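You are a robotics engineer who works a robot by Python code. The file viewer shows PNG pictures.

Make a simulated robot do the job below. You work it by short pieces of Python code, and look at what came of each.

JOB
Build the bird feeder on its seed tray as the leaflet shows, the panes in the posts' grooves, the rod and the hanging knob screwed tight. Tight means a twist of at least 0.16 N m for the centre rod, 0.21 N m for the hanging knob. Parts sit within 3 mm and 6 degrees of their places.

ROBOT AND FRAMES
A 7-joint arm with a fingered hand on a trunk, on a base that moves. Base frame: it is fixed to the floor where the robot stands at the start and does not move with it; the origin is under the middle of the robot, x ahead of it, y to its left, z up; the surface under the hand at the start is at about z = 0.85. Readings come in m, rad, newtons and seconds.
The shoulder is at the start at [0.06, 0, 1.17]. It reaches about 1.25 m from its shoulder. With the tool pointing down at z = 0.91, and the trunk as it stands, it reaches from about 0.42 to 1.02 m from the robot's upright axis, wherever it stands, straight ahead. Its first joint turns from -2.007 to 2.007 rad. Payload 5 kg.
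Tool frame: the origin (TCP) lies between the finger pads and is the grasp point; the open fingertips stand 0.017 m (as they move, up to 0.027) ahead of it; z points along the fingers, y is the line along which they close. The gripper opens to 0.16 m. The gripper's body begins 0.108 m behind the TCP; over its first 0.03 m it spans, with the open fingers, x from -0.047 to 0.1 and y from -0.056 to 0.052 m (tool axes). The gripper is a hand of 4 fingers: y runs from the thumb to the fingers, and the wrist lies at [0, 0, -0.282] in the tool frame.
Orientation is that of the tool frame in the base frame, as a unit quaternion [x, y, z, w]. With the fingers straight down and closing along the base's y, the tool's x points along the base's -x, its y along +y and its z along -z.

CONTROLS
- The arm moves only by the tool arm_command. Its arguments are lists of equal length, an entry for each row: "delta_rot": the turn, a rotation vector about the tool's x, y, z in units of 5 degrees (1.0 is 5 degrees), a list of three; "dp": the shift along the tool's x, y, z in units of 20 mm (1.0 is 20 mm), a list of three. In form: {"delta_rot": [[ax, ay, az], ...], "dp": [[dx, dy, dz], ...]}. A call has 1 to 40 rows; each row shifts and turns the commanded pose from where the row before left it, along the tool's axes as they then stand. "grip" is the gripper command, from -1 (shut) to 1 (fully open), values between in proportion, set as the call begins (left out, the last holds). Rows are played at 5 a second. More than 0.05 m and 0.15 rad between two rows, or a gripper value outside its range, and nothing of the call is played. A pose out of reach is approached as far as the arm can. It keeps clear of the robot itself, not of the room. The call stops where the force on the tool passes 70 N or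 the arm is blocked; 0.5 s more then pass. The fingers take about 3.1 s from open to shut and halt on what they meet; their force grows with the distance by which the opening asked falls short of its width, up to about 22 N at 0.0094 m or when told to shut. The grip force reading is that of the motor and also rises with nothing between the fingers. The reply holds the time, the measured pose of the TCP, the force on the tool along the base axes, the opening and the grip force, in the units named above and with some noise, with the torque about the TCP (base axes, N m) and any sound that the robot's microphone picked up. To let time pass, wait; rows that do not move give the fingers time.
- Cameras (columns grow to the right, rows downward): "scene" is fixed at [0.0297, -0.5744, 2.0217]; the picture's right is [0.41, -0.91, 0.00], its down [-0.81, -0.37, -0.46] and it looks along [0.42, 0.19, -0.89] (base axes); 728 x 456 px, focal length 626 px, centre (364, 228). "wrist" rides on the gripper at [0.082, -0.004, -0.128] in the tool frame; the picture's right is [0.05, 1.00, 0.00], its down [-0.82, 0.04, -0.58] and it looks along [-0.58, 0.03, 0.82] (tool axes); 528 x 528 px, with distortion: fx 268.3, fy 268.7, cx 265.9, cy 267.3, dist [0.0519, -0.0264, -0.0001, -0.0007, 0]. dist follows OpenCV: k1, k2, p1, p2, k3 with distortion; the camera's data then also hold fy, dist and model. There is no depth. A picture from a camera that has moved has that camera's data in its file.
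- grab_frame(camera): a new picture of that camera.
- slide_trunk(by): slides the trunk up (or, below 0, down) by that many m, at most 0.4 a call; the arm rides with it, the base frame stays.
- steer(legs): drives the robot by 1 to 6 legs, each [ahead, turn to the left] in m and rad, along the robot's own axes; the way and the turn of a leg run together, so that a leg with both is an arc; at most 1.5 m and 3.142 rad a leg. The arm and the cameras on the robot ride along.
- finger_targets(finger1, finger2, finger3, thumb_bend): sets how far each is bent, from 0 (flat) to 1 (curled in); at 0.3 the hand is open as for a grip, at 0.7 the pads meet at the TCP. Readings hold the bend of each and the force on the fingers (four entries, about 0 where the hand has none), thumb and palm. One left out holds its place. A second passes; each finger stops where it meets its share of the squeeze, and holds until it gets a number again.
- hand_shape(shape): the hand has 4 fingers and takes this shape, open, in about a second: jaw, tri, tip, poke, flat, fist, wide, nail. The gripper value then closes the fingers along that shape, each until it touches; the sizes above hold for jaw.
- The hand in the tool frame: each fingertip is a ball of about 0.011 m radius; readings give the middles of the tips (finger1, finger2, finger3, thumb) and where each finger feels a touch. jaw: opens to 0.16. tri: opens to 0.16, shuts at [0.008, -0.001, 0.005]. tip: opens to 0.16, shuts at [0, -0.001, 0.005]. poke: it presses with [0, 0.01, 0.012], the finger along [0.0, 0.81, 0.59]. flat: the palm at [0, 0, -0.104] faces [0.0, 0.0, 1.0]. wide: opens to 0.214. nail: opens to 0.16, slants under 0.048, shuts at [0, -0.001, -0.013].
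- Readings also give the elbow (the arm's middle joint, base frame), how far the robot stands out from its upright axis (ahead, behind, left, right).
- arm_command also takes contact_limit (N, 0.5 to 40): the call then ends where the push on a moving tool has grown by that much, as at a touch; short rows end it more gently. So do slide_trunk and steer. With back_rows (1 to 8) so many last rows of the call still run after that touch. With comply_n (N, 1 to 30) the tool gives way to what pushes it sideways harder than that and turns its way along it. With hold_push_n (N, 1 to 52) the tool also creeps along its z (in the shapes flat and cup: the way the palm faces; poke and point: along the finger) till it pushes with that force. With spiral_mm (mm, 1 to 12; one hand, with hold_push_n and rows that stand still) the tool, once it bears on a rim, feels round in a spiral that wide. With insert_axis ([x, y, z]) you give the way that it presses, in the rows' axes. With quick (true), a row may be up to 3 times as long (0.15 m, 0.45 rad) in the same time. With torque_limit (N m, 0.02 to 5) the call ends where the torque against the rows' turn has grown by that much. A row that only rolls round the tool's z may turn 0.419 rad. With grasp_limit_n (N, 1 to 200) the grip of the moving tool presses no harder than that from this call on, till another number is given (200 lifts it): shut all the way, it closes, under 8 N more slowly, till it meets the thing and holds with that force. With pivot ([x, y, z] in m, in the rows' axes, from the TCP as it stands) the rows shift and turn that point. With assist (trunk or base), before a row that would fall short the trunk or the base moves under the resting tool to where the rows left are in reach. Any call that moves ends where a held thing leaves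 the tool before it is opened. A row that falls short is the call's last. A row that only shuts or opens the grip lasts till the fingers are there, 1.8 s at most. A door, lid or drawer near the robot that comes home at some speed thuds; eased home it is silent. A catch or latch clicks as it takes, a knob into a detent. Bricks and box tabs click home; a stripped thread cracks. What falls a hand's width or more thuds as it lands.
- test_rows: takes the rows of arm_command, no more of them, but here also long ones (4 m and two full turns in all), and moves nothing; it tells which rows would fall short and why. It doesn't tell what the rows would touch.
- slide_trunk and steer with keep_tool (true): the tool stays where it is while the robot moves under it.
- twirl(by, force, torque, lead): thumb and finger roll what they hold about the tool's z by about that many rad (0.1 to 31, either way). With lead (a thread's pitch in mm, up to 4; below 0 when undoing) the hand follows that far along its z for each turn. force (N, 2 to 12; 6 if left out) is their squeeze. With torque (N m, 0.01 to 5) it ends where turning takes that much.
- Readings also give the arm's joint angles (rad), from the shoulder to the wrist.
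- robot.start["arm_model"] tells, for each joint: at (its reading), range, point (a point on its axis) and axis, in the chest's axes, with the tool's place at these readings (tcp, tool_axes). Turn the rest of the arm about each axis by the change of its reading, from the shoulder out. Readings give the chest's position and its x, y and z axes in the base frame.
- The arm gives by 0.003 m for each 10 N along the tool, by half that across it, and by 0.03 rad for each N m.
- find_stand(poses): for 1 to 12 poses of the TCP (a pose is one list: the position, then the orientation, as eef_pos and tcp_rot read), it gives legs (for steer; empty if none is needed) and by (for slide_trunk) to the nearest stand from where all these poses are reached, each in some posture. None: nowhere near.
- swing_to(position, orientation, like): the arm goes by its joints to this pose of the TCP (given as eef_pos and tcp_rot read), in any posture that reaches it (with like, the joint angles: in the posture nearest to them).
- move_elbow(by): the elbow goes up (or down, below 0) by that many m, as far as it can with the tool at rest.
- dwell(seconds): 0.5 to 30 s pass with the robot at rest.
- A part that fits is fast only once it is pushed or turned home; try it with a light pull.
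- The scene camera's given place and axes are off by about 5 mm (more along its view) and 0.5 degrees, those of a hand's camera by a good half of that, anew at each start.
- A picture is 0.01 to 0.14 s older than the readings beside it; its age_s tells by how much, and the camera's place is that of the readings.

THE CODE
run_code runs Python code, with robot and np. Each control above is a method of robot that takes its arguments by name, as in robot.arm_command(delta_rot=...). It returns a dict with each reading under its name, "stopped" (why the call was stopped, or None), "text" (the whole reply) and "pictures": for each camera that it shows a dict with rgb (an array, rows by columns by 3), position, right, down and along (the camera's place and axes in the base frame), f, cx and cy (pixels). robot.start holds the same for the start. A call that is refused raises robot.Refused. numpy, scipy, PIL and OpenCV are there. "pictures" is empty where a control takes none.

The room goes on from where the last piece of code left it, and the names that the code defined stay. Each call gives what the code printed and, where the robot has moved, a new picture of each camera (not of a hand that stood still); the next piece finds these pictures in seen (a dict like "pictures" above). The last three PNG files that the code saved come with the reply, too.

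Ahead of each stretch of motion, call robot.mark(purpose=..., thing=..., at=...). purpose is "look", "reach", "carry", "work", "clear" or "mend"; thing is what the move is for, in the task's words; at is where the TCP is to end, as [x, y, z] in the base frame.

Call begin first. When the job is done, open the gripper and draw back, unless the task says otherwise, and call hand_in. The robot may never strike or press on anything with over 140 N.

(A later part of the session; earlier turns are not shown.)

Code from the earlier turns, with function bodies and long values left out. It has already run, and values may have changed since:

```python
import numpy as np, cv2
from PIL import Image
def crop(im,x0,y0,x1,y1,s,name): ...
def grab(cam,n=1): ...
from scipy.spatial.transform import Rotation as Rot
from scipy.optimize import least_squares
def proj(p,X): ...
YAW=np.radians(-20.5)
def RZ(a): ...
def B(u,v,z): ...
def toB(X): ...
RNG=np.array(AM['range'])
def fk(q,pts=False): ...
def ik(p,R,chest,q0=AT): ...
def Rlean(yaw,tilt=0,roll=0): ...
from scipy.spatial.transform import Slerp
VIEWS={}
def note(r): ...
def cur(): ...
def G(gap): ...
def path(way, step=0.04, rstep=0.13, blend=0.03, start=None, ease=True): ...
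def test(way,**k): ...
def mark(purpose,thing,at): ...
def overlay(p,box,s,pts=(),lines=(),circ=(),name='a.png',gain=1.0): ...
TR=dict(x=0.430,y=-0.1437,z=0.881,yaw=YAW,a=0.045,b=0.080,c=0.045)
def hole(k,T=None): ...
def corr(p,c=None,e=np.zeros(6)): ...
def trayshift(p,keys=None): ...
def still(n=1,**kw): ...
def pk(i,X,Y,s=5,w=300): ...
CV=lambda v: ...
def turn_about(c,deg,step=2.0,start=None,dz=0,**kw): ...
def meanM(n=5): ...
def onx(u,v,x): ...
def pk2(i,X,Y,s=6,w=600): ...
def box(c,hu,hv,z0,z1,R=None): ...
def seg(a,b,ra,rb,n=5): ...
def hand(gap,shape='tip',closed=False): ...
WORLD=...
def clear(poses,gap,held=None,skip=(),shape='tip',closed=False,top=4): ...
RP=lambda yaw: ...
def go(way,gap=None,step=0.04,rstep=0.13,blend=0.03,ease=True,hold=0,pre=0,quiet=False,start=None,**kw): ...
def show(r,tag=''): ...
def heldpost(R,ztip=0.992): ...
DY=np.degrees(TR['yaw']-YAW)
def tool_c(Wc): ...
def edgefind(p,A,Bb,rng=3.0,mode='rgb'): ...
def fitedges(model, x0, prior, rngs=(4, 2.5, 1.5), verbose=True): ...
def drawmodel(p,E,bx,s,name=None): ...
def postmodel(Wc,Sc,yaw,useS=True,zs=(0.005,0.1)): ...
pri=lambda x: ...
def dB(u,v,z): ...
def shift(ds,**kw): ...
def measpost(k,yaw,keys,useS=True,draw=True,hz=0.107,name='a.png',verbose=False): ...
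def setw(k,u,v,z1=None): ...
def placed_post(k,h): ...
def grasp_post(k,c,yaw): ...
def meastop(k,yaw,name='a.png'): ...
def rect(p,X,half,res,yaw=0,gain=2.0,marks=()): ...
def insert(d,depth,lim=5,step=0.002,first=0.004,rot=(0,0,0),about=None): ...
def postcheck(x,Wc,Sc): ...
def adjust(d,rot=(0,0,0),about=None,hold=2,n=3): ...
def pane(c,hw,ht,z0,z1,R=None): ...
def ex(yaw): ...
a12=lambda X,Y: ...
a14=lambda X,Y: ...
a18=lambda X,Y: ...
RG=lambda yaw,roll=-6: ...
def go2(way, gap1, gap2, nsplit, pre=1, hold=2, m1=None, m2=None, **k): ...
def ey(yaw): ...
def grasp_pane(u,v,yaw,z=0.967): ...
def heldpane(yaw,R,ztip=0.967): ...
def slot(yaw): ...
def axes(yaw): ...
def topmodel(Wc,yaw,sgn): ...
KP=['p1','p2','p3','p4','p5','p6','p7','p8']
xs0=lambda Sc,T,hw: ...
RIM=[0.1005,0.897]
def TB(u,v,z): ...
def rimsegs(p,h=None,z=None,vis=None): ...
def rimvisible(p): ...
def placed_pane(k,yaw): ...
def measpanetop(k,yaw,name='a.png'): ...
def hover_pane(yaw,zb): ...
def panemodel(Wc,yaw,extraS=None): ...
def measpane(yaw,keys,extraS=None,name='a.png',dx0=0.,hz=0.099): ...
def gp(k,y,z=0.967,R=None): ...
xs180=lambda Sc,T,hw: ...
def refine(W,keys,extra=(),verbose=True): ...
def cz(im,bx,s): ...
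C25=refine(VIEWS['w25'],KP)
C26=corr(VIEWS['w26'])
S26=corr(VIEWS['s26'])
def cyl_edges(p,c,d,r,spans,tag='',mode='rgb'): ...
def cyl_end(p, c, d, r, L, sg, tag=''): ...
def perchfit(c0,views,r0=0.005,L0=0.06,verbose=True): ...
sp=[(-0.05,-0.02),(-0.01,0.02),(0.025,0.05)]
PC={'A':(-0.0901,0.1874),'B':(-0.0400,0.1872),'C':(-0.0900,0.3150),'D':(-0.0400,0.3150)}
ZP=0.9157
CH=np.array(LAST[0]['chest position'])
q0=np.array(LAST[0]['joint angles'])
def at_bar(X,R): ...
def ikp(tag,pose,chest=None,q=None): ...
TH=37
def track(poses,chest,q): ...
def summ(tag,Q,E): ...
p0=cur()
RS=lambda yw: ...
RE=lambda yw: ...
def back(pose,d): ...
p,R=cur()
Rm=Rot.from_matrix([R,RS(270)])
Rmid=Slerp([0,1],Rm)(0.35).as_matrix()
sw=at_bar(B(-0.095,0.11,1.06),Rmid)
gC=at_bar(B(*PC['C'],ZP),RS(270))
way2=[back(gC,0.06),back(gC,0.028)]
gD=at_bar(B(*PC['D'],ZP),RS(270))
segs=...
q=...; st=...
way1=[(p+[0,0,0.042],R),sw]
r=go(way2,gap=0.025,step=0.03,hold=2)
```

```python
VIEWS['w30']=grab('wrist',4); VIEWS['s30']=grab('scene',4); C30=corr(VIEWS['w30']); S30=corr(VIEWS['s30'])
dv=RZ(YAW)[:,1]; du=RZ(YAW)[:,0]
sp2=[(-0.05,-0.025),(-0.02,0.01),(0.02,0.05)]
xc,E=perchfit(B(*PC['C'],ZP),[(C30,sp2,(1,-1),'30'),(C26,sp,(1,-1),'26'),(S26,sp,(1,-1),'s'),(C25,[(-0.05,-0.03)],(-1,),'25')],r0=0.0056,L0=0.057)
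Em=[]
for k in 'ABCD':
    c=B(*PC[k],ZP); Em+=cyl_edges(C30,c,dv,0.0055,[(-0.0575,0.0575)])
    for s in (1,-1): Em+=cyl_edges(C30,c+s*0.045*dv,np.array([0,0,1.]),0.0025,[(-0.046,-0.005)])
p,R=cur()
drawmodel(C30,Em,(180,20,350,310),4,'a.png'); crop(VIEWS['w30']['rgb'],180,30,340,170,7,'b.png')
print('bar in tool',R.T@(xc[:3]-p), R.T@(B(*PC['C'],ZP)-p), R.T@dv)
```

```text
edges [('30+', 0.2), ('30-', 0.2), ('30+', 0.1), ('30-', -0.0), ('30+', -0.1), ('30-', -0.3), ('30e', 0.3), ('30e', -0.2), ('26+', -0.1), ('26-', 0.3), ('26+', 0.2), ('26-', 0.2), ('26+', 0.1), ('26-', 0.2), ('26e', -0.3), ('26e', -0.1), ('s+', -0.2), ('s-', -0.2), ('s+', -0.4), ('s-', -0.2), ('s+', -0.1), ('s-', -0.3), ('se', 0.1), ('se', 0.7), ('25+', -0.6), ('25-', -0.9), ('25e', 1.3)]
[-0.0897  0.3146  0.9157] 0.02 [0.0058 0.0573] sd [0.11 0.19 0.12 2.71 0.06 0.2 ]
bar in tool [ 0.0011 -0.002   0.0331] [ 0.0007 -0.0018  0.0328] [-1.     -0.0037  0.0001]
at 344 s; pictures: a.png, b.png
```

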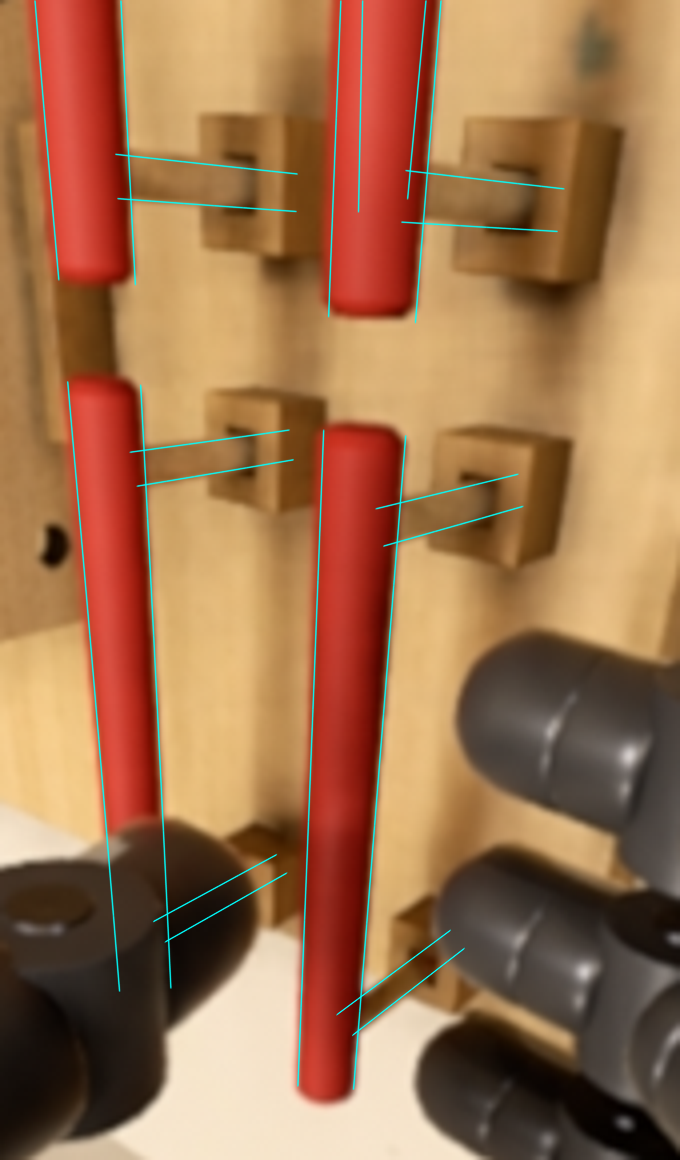

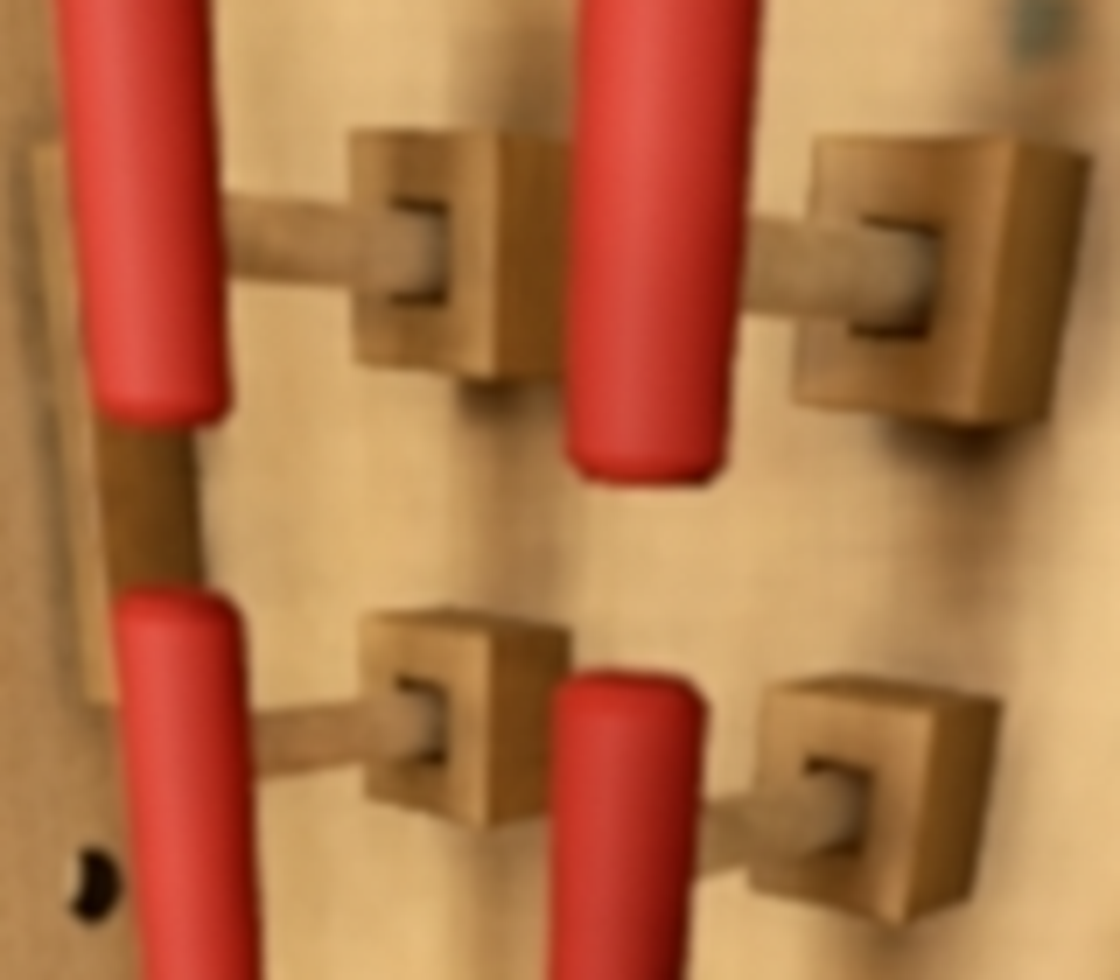

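```python
BARC=np.array([0,-0.0012,0.005]); PC['C']=tuple(toB(xc[:3])[:2])
gC=at_bar(B(*PC['C'],ZP),RS(270))
mark('reach','perch',gC[0])
r=go([gC],step=0.012,contact_limit=5,hold=1,gap=0.022)
if not r['stopped']:
    r=still(1,grip=-1); show(r); print(r.get('touch'),r['fingertips'])
```

```text
t 345.2 stop:  | tips [-0.0901  0.3149  0.9165] yaw -89.8 F [0.0, -1.3, 0.3] M [0.01, 0.02, 0.0] gap 0.0231 ff [0.1, 0.0, 0.0, 0.0, 0.0, 0.0] q [-0.59  0.57 -0.09  2.26 -1.86  0.44 -0.48]
 t 346.7 stop:  | tips [-0.0901  0.3148  0.9167] yaw -89.8 F [0.9, 0.1, -0.9] M [-0.01, 0.0, 0.04] gap 0.0086 ff [6.1, 6.5, 6.4, 0.0, 19.0, 0.0] q [-0.59  0.57 -0.09  2.26 -1.86  0.44 -0.48]
    {'mean force': [0.17, 0.07, 0.01]}
[[0.0299, 0.0059, 0.0052], [-0.0002, 0.0065, 0.0049], [-0.03, 0.0066, 0.0048], [-0.0002, -0.0064, 0.0048]] [[0.0296, 0.0139, 0.0061], [-0.0003, 0.0144, 0.0056], [-0.0296, 0.0135, 0.0056], [-0.0007, -0.0162, 0.0029]]
at 347 s; pictures: scene, wrist
```

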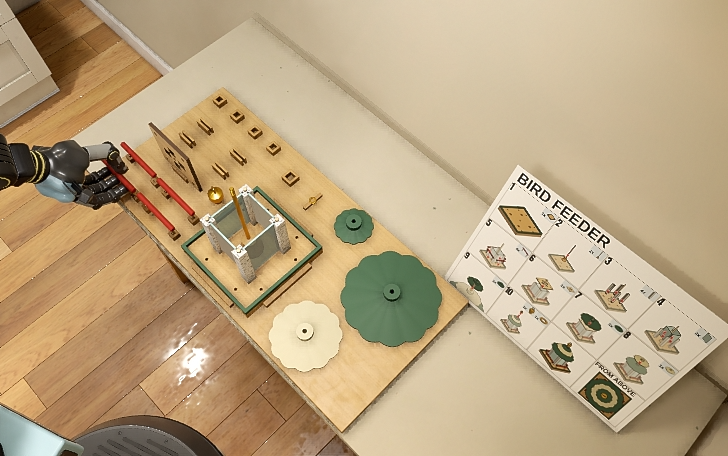

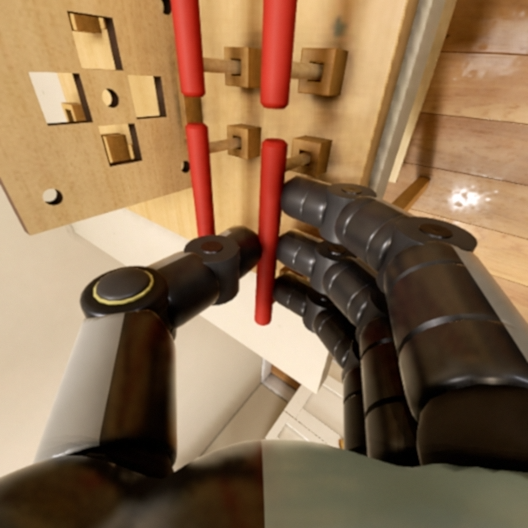

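```python
VIEWS['w31']=grab('wrist',4)
def heldperch(R,c=None,d=None):
    c=BARC if c is None else c; d=np.array([1.,0,0]) if d is None else d; dn=R.T@np.array([0,0,-1.])
    C=[c+d*a for a in np.linspace(-0.0525,0.0525,15)]; r=[0.0058]*15
    for s in (1,-1):
        for h in np.linspace(0.008,0.045,8): C.append(c+s*0.045*d+dn*h); r.append(0.0027)
    return np.array(C),np.array(r)
def pside(yaw,k1,k2): return (hole(k1)+hole(k2))/2
p,R=cur(); held=heldperch(R)
mU=(hole('p2')+hole('p3'))/2; print(toB(mU))
hov=at_bar(np.r_[mU[:2],0.946],RS(90+DY))
way=[(p+[0,0,0.03],R),at_bar(B(-0.075,0.30,1.055),RS(262)),at_bar(B(0.07,0.2,1.06),RS(180)),at_bar(B(0.13,0.03,1.01),RS(100)),at_bar(B(0.095,0,0.965),RS(90+DY)),hov]
P=path(way,blend=0.02); clear(P,0.009,held=held,shape='jaw',skip=('perC','blkC1','blkC-1',('board','held')),top=8); print(test(way,blend=0.02)['text'][:200])
```

```text
[ 0.0804 -0.0003  0.8885]
clearance: [('G3', 'thumb', 8, 30.0), ('tray', 'held', 9, 30.0), ('rim1', 'held', 10, 29.75), ('perA', 'held', 12, 0.25), ('ceil', 'held', 17, 8.75), ('P4', 'held', 19, 30.0), ('P3', 'held', 19, 30.0), ('P3', 'thumb', 22, 30.0)] rows 30
every row is in reach
fingertips at the last pose, as now bent (base frame): [[0.527, -0.153, 0.936], [0.516, -0.181, 0.937], [0.506, -0.209, 0.937], [0.496, -0.173, 0.956]]
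at 347 s; pictures: scene, wrist
```

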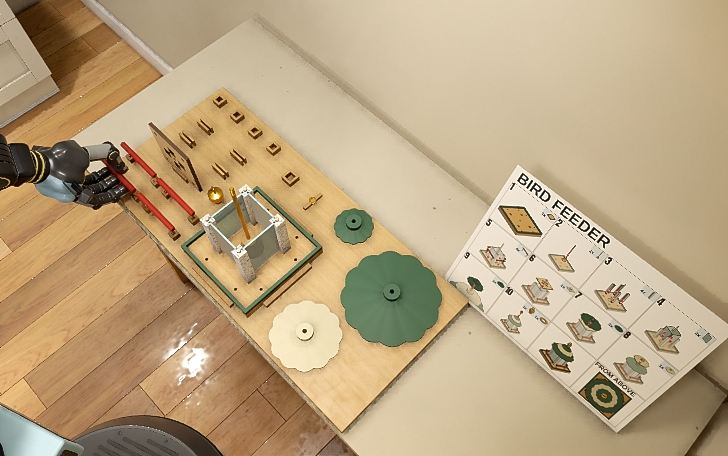

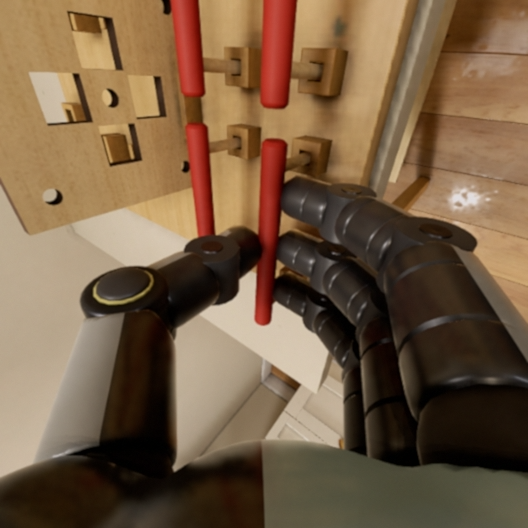

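```python
def path(way,step=0.04,rstep=0.13,blend=0.03,start=None,ease=True):
    # smooth path through poses; a way point may carry its own step length as a third entry
    P=[start or cur()]+[(np.array(w[0],float),w[1]) for w in way]; steps=[w[2] if len(w)>2 else step for w in way]
    ps=[P[0][0]];Rs=[P[0][1]];s=[0.]
    for (p0,R0),(p1,R1),st in zip(P[:-1],P[1:],steps):
        rv=Rot.from_matrix(R0.T@R1).as_rotvec(); c=max(np.linalg.norm(p1-p0)/st,np.linalg.norm(rv)/rstep,1e-3); n=max(2,int(np.ceil(c*25)))
        for k in range(1,n+1):
            ps.append(p0+(p1-p0)*k/n); Rs.append(R0@Rot.from_rotvec(rv*k/n).as_matrix()); s.append(s[-1]+c/n)
    s=np.array(s);ps=np.array(ps);sl=Slerp(s,Rot.from_matrix(Rs));Ltot=s[-1]
    def at(x):
        h=min(blend/step,x,Ltot-x); xs=np.clip(x+np.linspace(-h,h,9),0,Ltot)
        return np.array([np.interp(xs,s,ps[:,i]).mean() for i in range(3)]),sl(xs).mean().as_matrix()
    if ease:
        n=int(np.ceil(Ltot+2))
        while True:
            v=np.minimum(1,np.minimum(np.arange(1,n+1)/2.5,np.arange(n,0,-1)/3.0))
            if v.sum()>=Ltot: break
            n+=1
    else: n=max(1,int(np.ceil(Ltot-1e-6))); v=np.ones(n)
    xs=np.r_[0,np.cumsum(v)/v.sum()*Ltot]
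    return [at(min(x,Ltot)) for x in xs]
way[0]=(p+[0,0,0.035],R,0.012); way[-1]=hov+(0.012,); way[-2]=way[-2]+(0.025,)
P=path(way,blend=0.03); clear(P,0.009,held=held,shape='jaw',skip=('perC','blkC1','blkC-1',('board','held')),top=4)
mark('carry','perch',hov[0])
r=go(way,blend=0.03,hold=3); print(r.get('touch'))
for k in ('perC',): WORLD.pop(k)
VIEWS['w32']=grab('wrist',4); VIEWS['s32']=grab('scene',4)
crop(VIEWS['w32']['rgb'],220,100,360,240,8,'a.png')
```

```text
clearance: [('G3', 'thumb', 8, 34.0), ('tray', 'held', 9, 34.0), ('rim1', 'held', 10, 33.0), ('perA', 'held', 12, 0.0)] rows 34
 t 354.2 stop:  | tips [ 0.0801 -0.0026  0.9462] yaw 89.5 F [0.8, -0.3, -0.3] M [-0.03, -0.01, 0.01] gap 0.0084 ff [6.4, 6.4, 6.4, 0.1, 18.9, 0.0] q [ 0.1   1.   -0.34  1.24  0.26  1.6  -0.11]
    {'mean force': [-0.16, -0.08, -0.34]}
[[0.0305, 0.006, 0.005], [0.0, 0.0061, 0.0051], [-0.0297, 0.0059, 0.0054], [-0.0002, -0.006, 0.0051]]
at 354 s; pictures: scene, wrist, a.png
```

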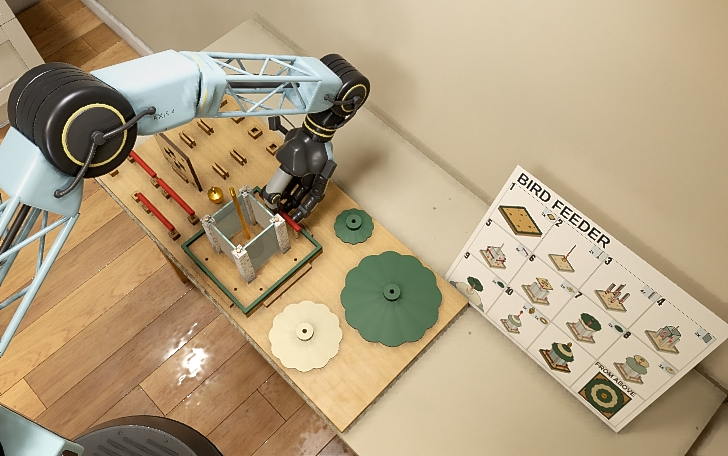

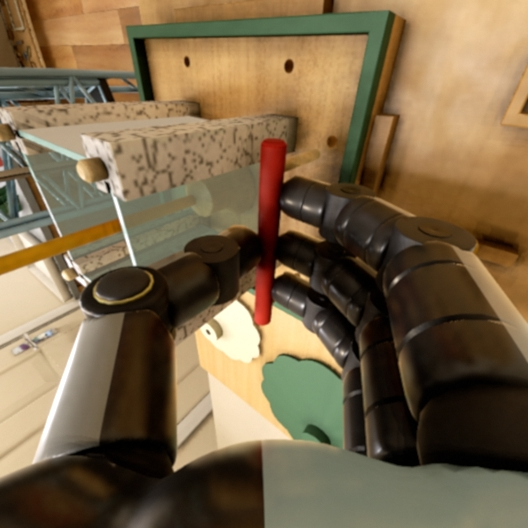

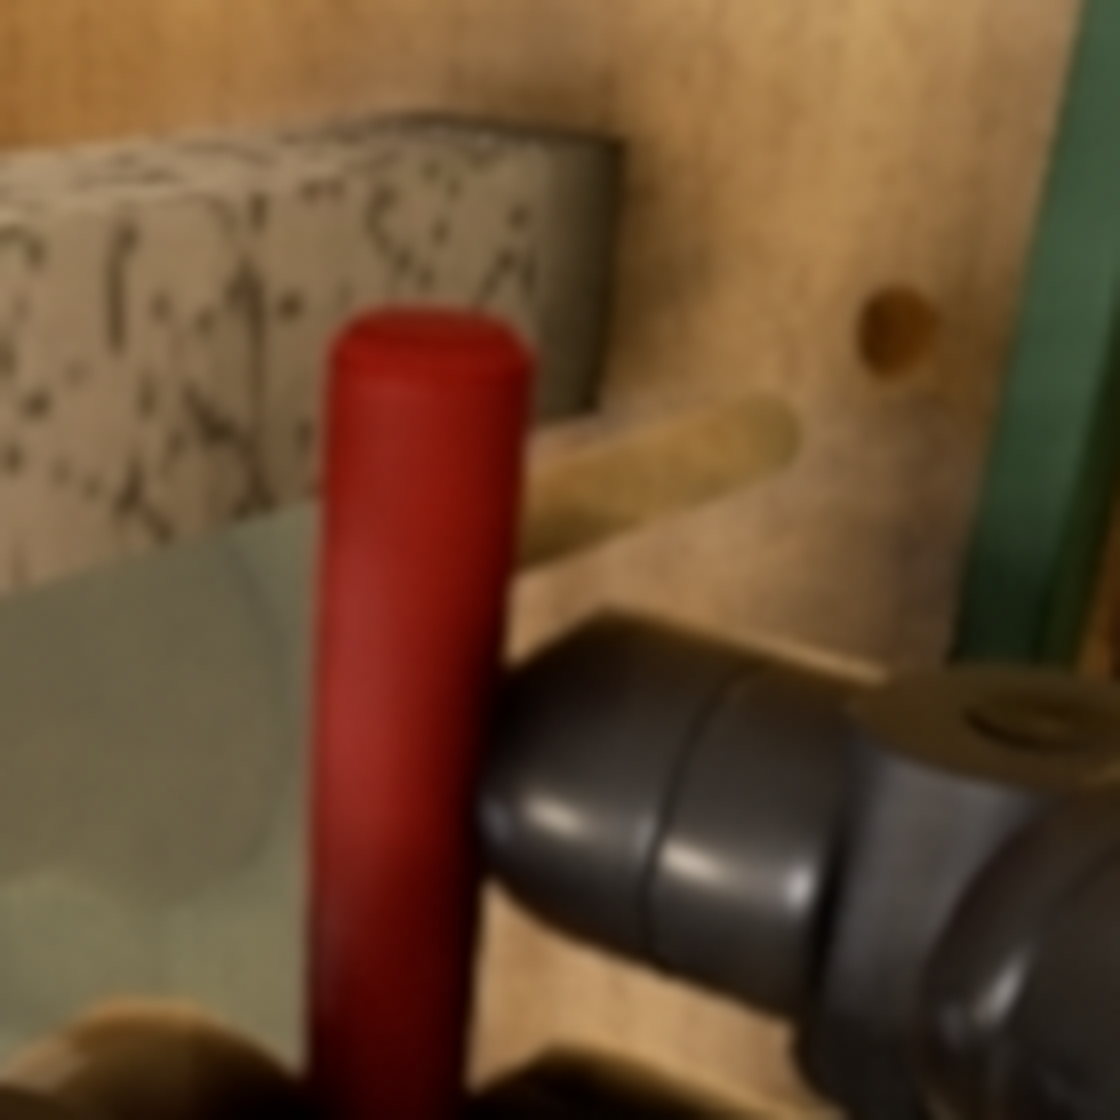

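```python
def perchmodel(W,sgs=(1,),hs=(0.016,0.028,0.040),barspans=((0.04,0.052),(0.012,0.02),(-0.052,-0.04)),ends=(1,-1)):
    # x: centre(3) and turn(3) in the tool frame, leg length
    p,R=tool_c(W)
    def geo(x,dn0):
        Q=Rot.from_rotvec(x[3:6]).as_matrix(); return p+R@x[:3],R@Q[:,0],R@Q@dn0
    return geo
DN0=np.array([0,np.sin(np.radians(TH)),np.cos(np.radians(TH))])
def sidefit(W,x0=None,LL=None,legspans=((0.018,0.028),(0.030,0.042)),tip=True,verbose=True):
    geo=perchmodel(W)
    def m(x):
        c,d,dn=geo(x,DN0); E=cyl_edges(W,c,d,0.0058,((0.042,0.052),(0.013,0.019),(-0.052,-0.04)),'b')+cyl_end(W,c,d,0.0058,0.0573,1,'b')+cyl_end(W,c,d,0.0058,0.0573,-1,'b')
        t=c+0.045*d; E+=cyl_edges(W,t,dn,0.0025,legspans,'l')
        if tip: E+=cyl_end(W,t,dn,0.0025,x[6],1,'t')
        return E
    x0=np.r_[0,-0.0005,0.005,0,0,0,LL or 0.047] if x0 is None else x0
    x,sd=fitedges(m,x0,lambda x:(x-np.r_[0,-0.0005,0.005,0,0,0,LL or 0.047])/[0.003,0.001,0.0006,0.04,0.008,0.01,0.0003 if LL else 0.002],rngs=(3,2,1.5),verbose=verbose)
    print('in tool',np.round(x[:3]*1000,1),np.round(np.degrees(x[3:6]),2),'leg',round(x[6],4),'sd',np.round(sd*1000,1)); return x,m(x),geo(x,DN0)
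W31=corr(VIEWS['w31']); x31,E31,g31=sidefit(W31,legspans=((0.018,0.024),(0.024,0.029)),tip=False); print(toB(g31[0]),g31[1]@RZ(YAW),g31[2]@RZ(YAW))
W32=refine(VIEWS['w32'],KP); x32,E32,g32=sidefit(W32); print(toB(g32[0]),g32[1]@RZ(YAW),g32[2]@RZ(YAW))
def report(g,LL,k1,k2):
    c,d,dn=g
    for s,k in ((1,k1),(-1,k2)): print(k,'leg tip - hole (u,v,z) mm',np.round((c+s*0.045*d+dn*LL-hole(k))@RZ(YAW)*1000,1))
report(g32,x32[6],'p2','p3')
ring=lambda c,r,n=24:[np.array(c)+r*np.array([np.cos(t),np.sin(t),0]) for t in np.linspace(0,2*np.pi,n+1)]
Image.fromarray(np.hstack([drawmodel(W31,E31,(245,125,345,335),6),overlay(W32,(245,125,345,335),6,lines=[[e[1],e[2]] for e in E32]+[ring(hole('p2'),0.0028)],name=None,gain=1.5)])).save('a.png')
```

```text
edges [('b+', -0.1), ('b-', 0.2), ('b+', -0.1), ('b-', 0.0), ('b+', 0.0), ('b-', -0.0), ('be', -0.0), ('be', -0.1), ('l+', -0.4), ('l-', 0.5), ('l+', -1.1), ('l-', 0.5)]
in tool [ 0.1 -0.4  3.9] [-0.95  0.08  0.1 ] leg 0.047 sd [ 0.2  0.1  0.6 23.   7.2  1.7  2. ]
[-0.0916  0.3147  0.917 ] [ 0.0013 -1.     -0.0041] [-0.0208  0.0041 -0.9998]
refine [-0.3 -1.8 -0.1 -1.2  0.6 -1.3] [] rim 4 1 rms 0.15
edges [('b+', -0.2), ('b-', 0.2), ('b+', 0.0), ('b-', -0.0), ('b+', 0.1), ('b-', -0.0), ('be', 0.1), ('be', -0.1), ('l+', -1.4), ('l-', 0.6), ('l+', -0.1), ('l-', 0.3), ('te', -0.1)]
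in tool [-0.2 -0.7  4.3] [-0.78 -0.12  0.03] leg 0.0436 sd [ 0.2  0.1  0.5 13.9  6.9  1.8  1.3]
[ 0.0814 -0.0046  0.9463] [ 0.0099  0.9999 -0.0109] [ 0.0169 -0.0111 -0.9998]
p2 leg tip - hole (u,v,z) mm [ 2.  -4.9 13.7]
p3 leg tip - hole (u,v,z) mm [ 1.5 -4.8 14.7]
at 354 s; pictures: a.png
```

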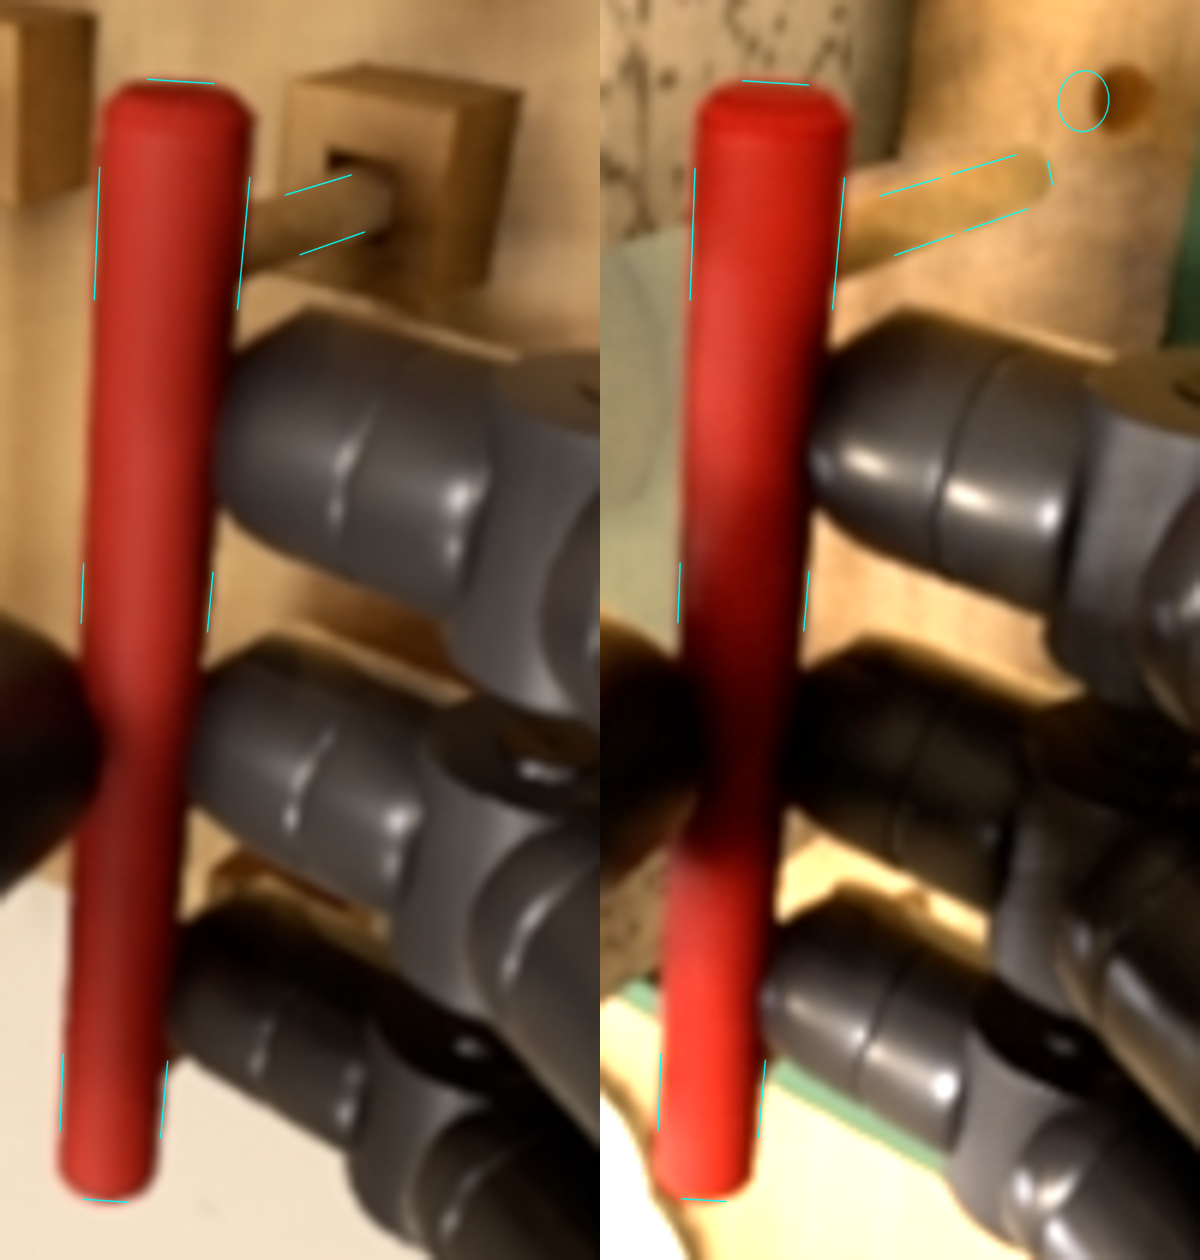

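```python
W=corr(VIEWS['w32'])
def darkcentre(p,u,v,r=7):
    g=p['f32'].mean(2); 
    for it in range(3):
        i0,j0=int(v),int(u); sub=g[i0-r:i0+r+1,j0-r:j0+r+1]; bg=np.median(np.r_[sub[0],sub[-1],sub[:,0],sub[:,-1]]); d=1-sub/bg
        lev=np.percentile(d[r-2:r+3,r-2:r+3],20); w=np.clip((d-0.35*lev)/(0.4*lev),0,1); yy,xx=np.mgrid[i0-r:i0+r+1,j0-r:j0+r+1]+0.5; w=w*(np.hypot(xx-u,yy-v)<r)
        u,v=(w*xx).sum()/w.sum(),(w*yy).sum()/w.sum()
    return np.array([u,v])
obs={'p1':darkcentre(W,289,66,10),'p8':darkcentre(W,187,62,9),'p2':darkcentre(W,332,141.5,8)}
for k in obs: print(k,obs[k],proj(W,hole(k)))
L=box(hole('c'),0.1008,0.1008,0.897,0.897,RZ(TR['yaw']))+box(hole('c'),0.093,0.093,0.897,0.897,RZ(TR['yaw']))+[ring(hole(k),0.0028) for k in obs]
for k in ('sA','sB','sC','sD'): L+=box(hole(k),0.01,0.01,0.8885,1.009,RZ(TR['yaw']))
overlay(W,(70,0,420,240),3.5,lines=L);
print(trayshift(corr(VIEWS['s32'])))
```

```text
p1 [288.9994  66.1511] [282.8206  71.0901]
p8 [187.0159  61.6249] [182.8523  65.4048]
p2 [333.4272 142.2664] [325.472 145.356]
(array([ 0.0042, -0.2589]), np.float64(-0.01584440884219683), 4, np.float64(0.053646824771544435))
at 354 s; pictures: a.png
```

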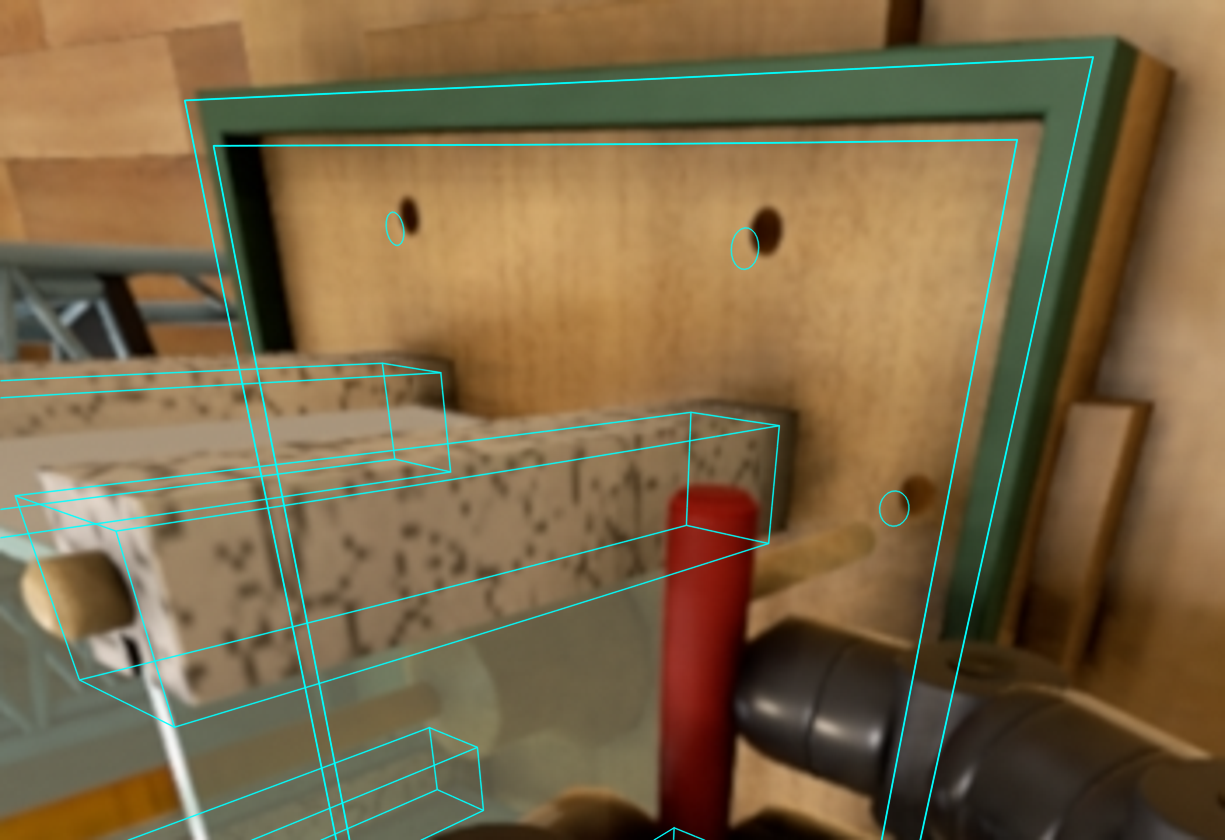

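```python
def camfit(Wraw,pts,edges=lambda p:[],e0=None,sp=0.004,sr=0.006,verbose=True):
    # pts: [(X,uv)], edges(p): list like fitedges' model
    e=np.zeros(6) if e0 is None else e0; pr=np.array([sp]*3+[sr]*3)
    if pts:
        e=least_squares(lambda e:np.concatenate([(proj(corr(Wraw,None,e),X)-uv)/0.3 for X,uv in pts]+[e/pr]),e,x_scale=0.001).x
    def prior(e):
        p=corr(Wraw,None,e); return np.concatenate([(proj(p,X)-uv)/0.25 for X,uv in pts]+[e/pr])
    e,sd=fitedges(lambda e:edges(corr(Wraw,None,e)),e,prior,rngs=(2.5,1.5),verbose=verbose)
    p=corr(Wraw,None,e); print('cam shift uvz',np.round(e[:3]@RZ(YAW)*1000,1),'rot deg',np.round(np.degrees(e[3:]@RZ(YAW)),2),'sd',np.round(sd*1000,1),'pts',[np.round(proj(p,X)-uv,1) for X,uv in pts]); return p,e
def Lq(yaw):
    # local frame of a side: a along tool x, r outward
    A=RZ(TR['yaw']+np.radians(yaw)); c=hole('c')
    return lambda a,r,z: np.r_[(c+a*A[:,0]-r*A[:,1])[:2],z]
print(RIM)
def side_edges(yaw):
    L=Lq(yaw); h,z=RIM[0],RIM[1]
    def f(p):
        E=[(p,L(h,r0,z),L(h,r0+0.04,z),'rgb',0.25,'rimA') for r0 in (-0.09,-0.04,0.01,0.05)]
        E+=[(p,L(0.07,-h,z),L(0.095,-h,z),'rgb',0.3,'rimB')]
        E+=[(p,L(a0,h-0.008,z),L(a0+0.025,h-0.008,z),'rgb',0.4,'rimI') for a0 in (0.03,0.06)]
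        E+=[(p,L(0.037,0.055,0.8885),L(0.053,0.055,0.8885),'rgb',0.5,'foot'),(p,L(0.035,0.055,0.9),L(0.035,0.055,0.905),'rgb',0.6,'pe0'),(p,L(0.035,0.055,0.96),L(0.035,0.055,1.0),'rgb',0.8,'pe')]
        return E
    return f
W32,e32=camfit(VIEWS['w32'],[(hole(k),obs[k]) for k in obs],side_edges(90))
overlay(W32,(70,0,420,240),3.5,lines=L);
x32,E32,g32=sidefit(W32); print(toB(g32[0]),g32[1]@RZ(YAW),g32[2]@RZ(YAW)); report(g32,x32[6],'p2','p3')
```

```text
[0.1008, 0.897]
edges [('rimA', 0.3), ('rimA', 0.0), ('rimA', 0.0), ('rimA', 0.1), ('rimB', -0.6), ('rimI', -0.9), ('rimI', -0.7), ('foot', 0.3), ('pe0', -1.2), ('pe', 1.0)]
cam shift uvz [-3.2 -2.5  1.2] rot deg [ 0.09  0.04 -0.09] sd [0.6 0.8 0.8 4.5 3.8 1.4] pts [array([-0. ,  0.7]), array([-0.1,  0.6]), array([-1.4, -0.2])]
edges [('b+', -0.2), ('b-', 0.2), ('b+', 0.0), ('b-', -0.0), ('b+', 0.1), ('b-', -0.0), ('be', 0.1), ('be', -0.1), ('l+', -1.4), ('l-', 0.6), ('l+', -0.1), ('l-', 0.3), ('te', -0.1)]
in tool [-0.2 -0.7  4.3] [-0.78 -0.12  0.03] leg 0.0436 sd [ 0.2  0.1  0.5 13.9  6.9  1.8  1.3]
[ 0.0778 -0.005   0.9474] [ 0.0103  0.9999 -0.0081] [ 0.0163 -0.0082 -0.9998]
p2 leg tip - hole (u,v,z) mm [-1.7 -5.2 15. ]
p3 leg tip - hole (u,v,z) mm [-2.1 -5.1 15.7]
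at 354 s; pictures: a.png
```

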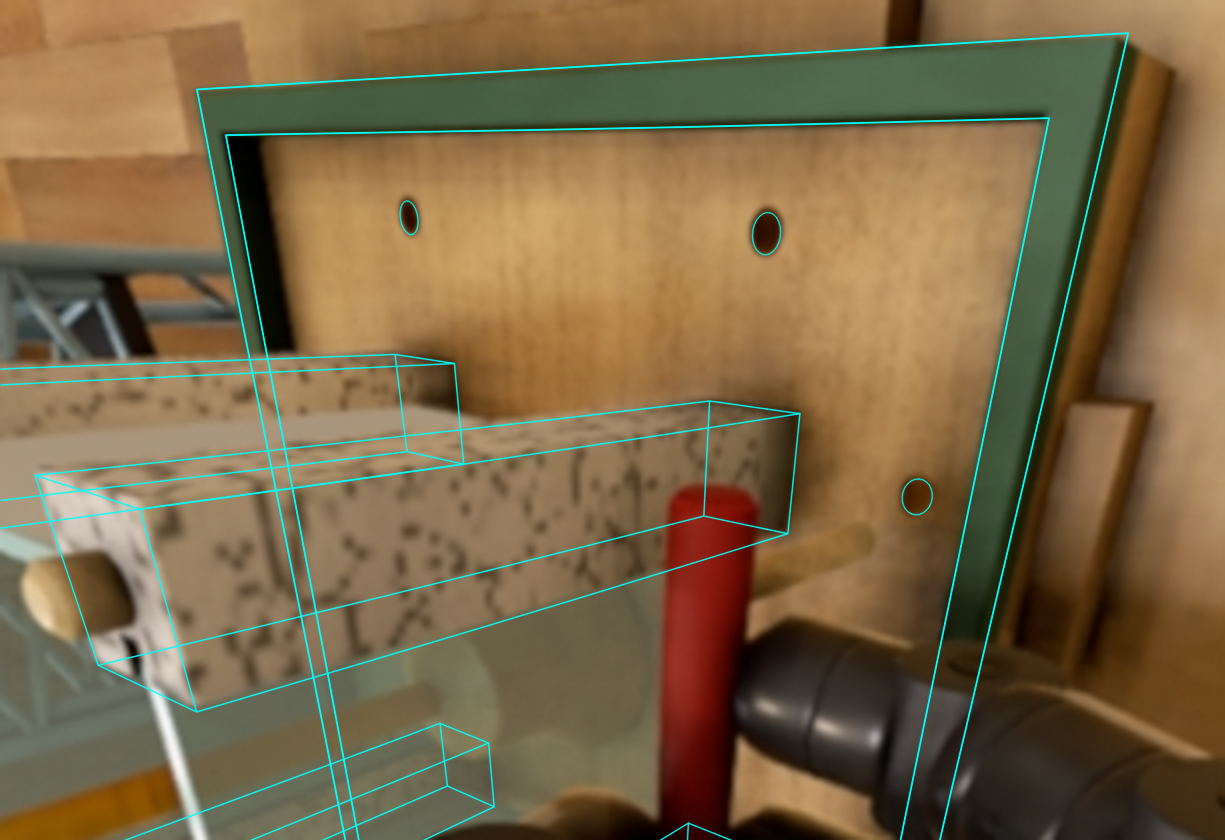

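```python
r=adjust(dB(0.0019,0.0051,-0.0105) if False else RZ(YAW)@np.array([0.0019,0.0051,-0.0105]),rot=(0,0,0.3),n=4,hold=2)
VIEWS['w33']=grab('wrist',5)
W=corr(VIEWS['w33'],None,e32); obs={k:darkcentre(W,*proj(W,hole(k)),10) for k in ('p1','p8')}
W33,e33=camfit(VIEWS['w33'],[(hole(k),obs[k]) for k in obs],side_edges(90),e32)
x33,E33,g33=sidefit(W33,x32); print(toB(g33[0]),g33[1]@RZ(YAW),g33[2]@RZ(YAW)); report(g33,x33[6],'p2','p3')
bx=(295,130,345,180)
Image.fromarray(np.hstack([overlay(W33,bx,14,name=None,gain=1.6),overlay(W33,bx,14,lines=[[e[1],e[2]] for e in E33]+[ring(hole('p2'),0.0028)],name=None,gain=1.6)])).save('a.png')
```

```text
t 355.5 stop:  | tips [0.0805 0.0025 0.9373] yaw 89.5 F [0.0, 0.0, -1.1] M [-0.01, 0.02, -0.03] gap 0.0085 ff [6.4, 6.6, 6.4, 0.0, 19.5, 0.0] q [ 0.1   1.02 -0.34  1.22  0.27  1.6  -0.1 ]
    {'mean force': [-0.28, -0.16, -0.12]}
edges [('rimA', 1.3), ('rimA', -0.6), ('rimA', -0.7), ('rimA', -0.0), ('rimB', -0.4), ('rimI', -1.7), ('rimI', -1.5), ('foot', 0.9), ('pe0', 0.2), ('pe', -0.6)]
cam shift uvz [16.6 -5.3 18.8] rot deg [-0.38  0.95 -2.35] sd [1.1 0.7 1.9 4.9 6.9 2.1] pts [array([-0.2, -1.5]), array([-1.3,  0. ])]
edges [('b+', -0.1), ('b-', 0.2), ('b+', -0.1), ('b-', -0.1), ('b+', -0.1), ('b-', 0.3), ('be', 0.4), ('be', -0.0), ('l+', 0.0), ('l-', 0.5), ('l+', -1.1), ('l-', 0.1), ('te', -0.1)]
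in tool [-0.3 -0.7  4.3] [-0.58 -0.03 -0.01] leg 0.0438 sd [ 0.3  0.1  0.5 15.4  6.8  2.   1.4]
[ 0.0931 -0.0006  0.958 ] [ 0.0498  0.9986 -0.0157] [-0.006  -0.0154 -0.9999]
p2 leg tip - hole (u,v,z) mm [14.5 -1.1 24.9]
p3 leg tip - hole (u,v,z) mm [10.5 -0.9 26.3]
at 356 s; pictures: scene, wrist, a.png
```

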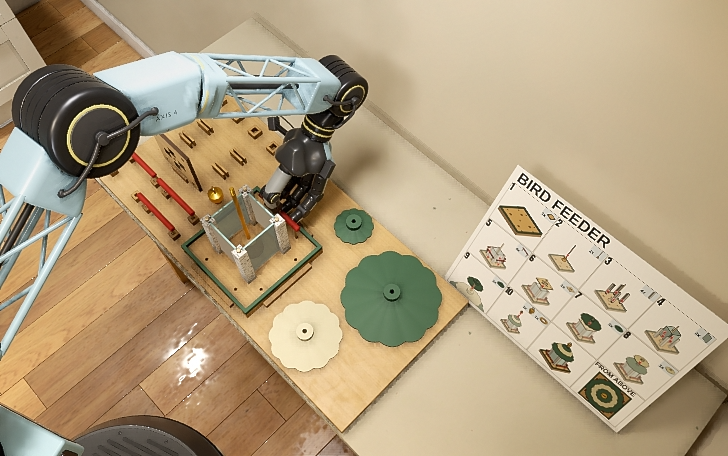

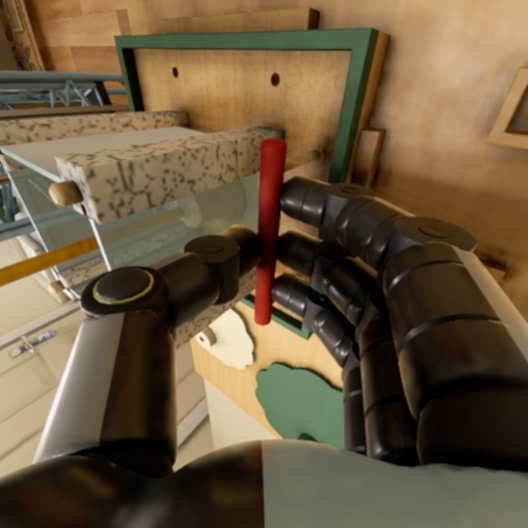

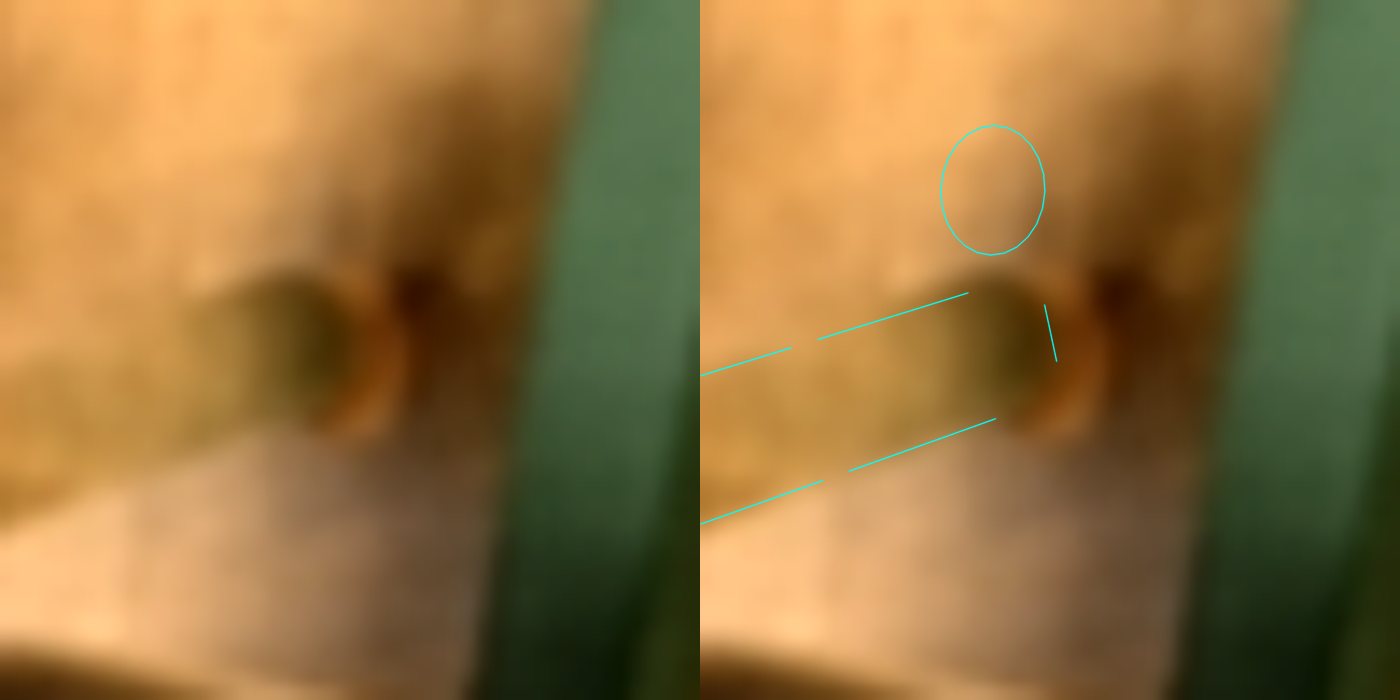

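```python
def holeuv(p,u,v,r=9):
    # centre of a dark hole: threshold, connected blob nearest to the guess
    from scipy import ndimage as ni
    g=p['f32'][...,:2].mean(2); i0,j0=int(v),int(u); R_=r+8; sub=g[max(0,i0-R_):i0+R_+1,max(0,j0-R_):j0+R_+1]; oy,ox=max(0,i0-R_),max(0,j0-R_)
    big=cv2.resize(sub.astype(np.float32),None,fx=4,fy=4,interpolation=cv2.INTER_CUBIC); bg=np.percentile(big,65)
    lab,n=ni.label(big<bg*0.62); best=None
    for k in range(1,n+1):
        m=lab==k
        if m[0].any() or m[-1].any() or m[:,0].any() or m[:,-1].any() or m.sum()<100: continue
        cy,cx=ni.center_of_mass(m); q=np.array([ox+(cx+0.5)/4,oy+(cy+0.5)/4]); d=np.linalg.norm(q-[u,v])
        if best is None or d<best[0]: best=(d,q)
    return None if best is None else best[1]
W=corr(VIEWS['w33']); obs={k:holeuv(W,*proj(W,hole(k))) for k in ('p1','p8')}; print(obs,[proj(W,hole(k)) for k in obs])
W33,e33=camfit(VIEWS['w33'],[(hole(k),obs[k]) for k in obs],side_edges(90))
x33,E33,g33=sidefit(W33,x32); print(toB(g33[0]),g33[1]@RZ(YAW),g33[2]@RZ(YAW)); report(g33,x33[6],'p2','p3')
Image.fromarray(np.hstack([overlay(W33,bx,14,name=None,gain=1.6),overlay(W33,bx,14,lines=[[e[1],e[2]] for e in E33]+[ring(hole('p2'),0.0028)],name=None,gain=1.6)])).save('a.png')
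overlay(W33,(50,0,400,350),3,lines=L,name='b.png');
```

```text
{'p1': array([275.2914,  79.7329]), 'p8': array([175.3594,  72.2833])} [array([273.2831,  81.4844]), array([174.1302,  73.4758])]
edges [('rimA', 0.3), ('rimA', -0.2), ('rimA', 0.1), ('rimA', -0.0), ('rimB', -0.5), ('rimI', -0.1), ('rimI', -0.1), ('foot', 1.3), ('pe0', 0.6), ('pe', 0.1)]
cam shift uvz [-1.5 -1.5  4.9] rot deg [ 0.12 -0.86 -0.17] sd [0.6 0.6 1.3 3.9 5.  1.4] pts [array([-0. , -0.1]), array([-0.1,  0.2])]
edges [('b+', -0.1), ('b-', 0.2), ('b+', -0.1), ('b-', -0.1), ('b+', -0.1), ('b-', 0.3), ('be', 0.4), ('be', -0.0), ('l+', 0.0), ('l-', 0.5), ('l+', -1.1), ('l-', 0.1), ('te', -0.1)]
in tool [-0.3 -0.7  4.3] [-0.58 -0.03 -0.01] leg 0.0438 sd [ 0.3  0.1  0.5 15.4  6.8  2.   1.4]
[0.0815 0.0011 0.9409] [ 0.0121  0.9999 -0.0063] [ 0.0262 -0.0066 -0.9996]
p2 leg tip - hole (u,v,z) mm [2.6 1.  8.2]
p3 leg tip - hole (u,v,z) mm [1.9 1.1 8.8]
at 356 s; pictures: a.png, b.png
```

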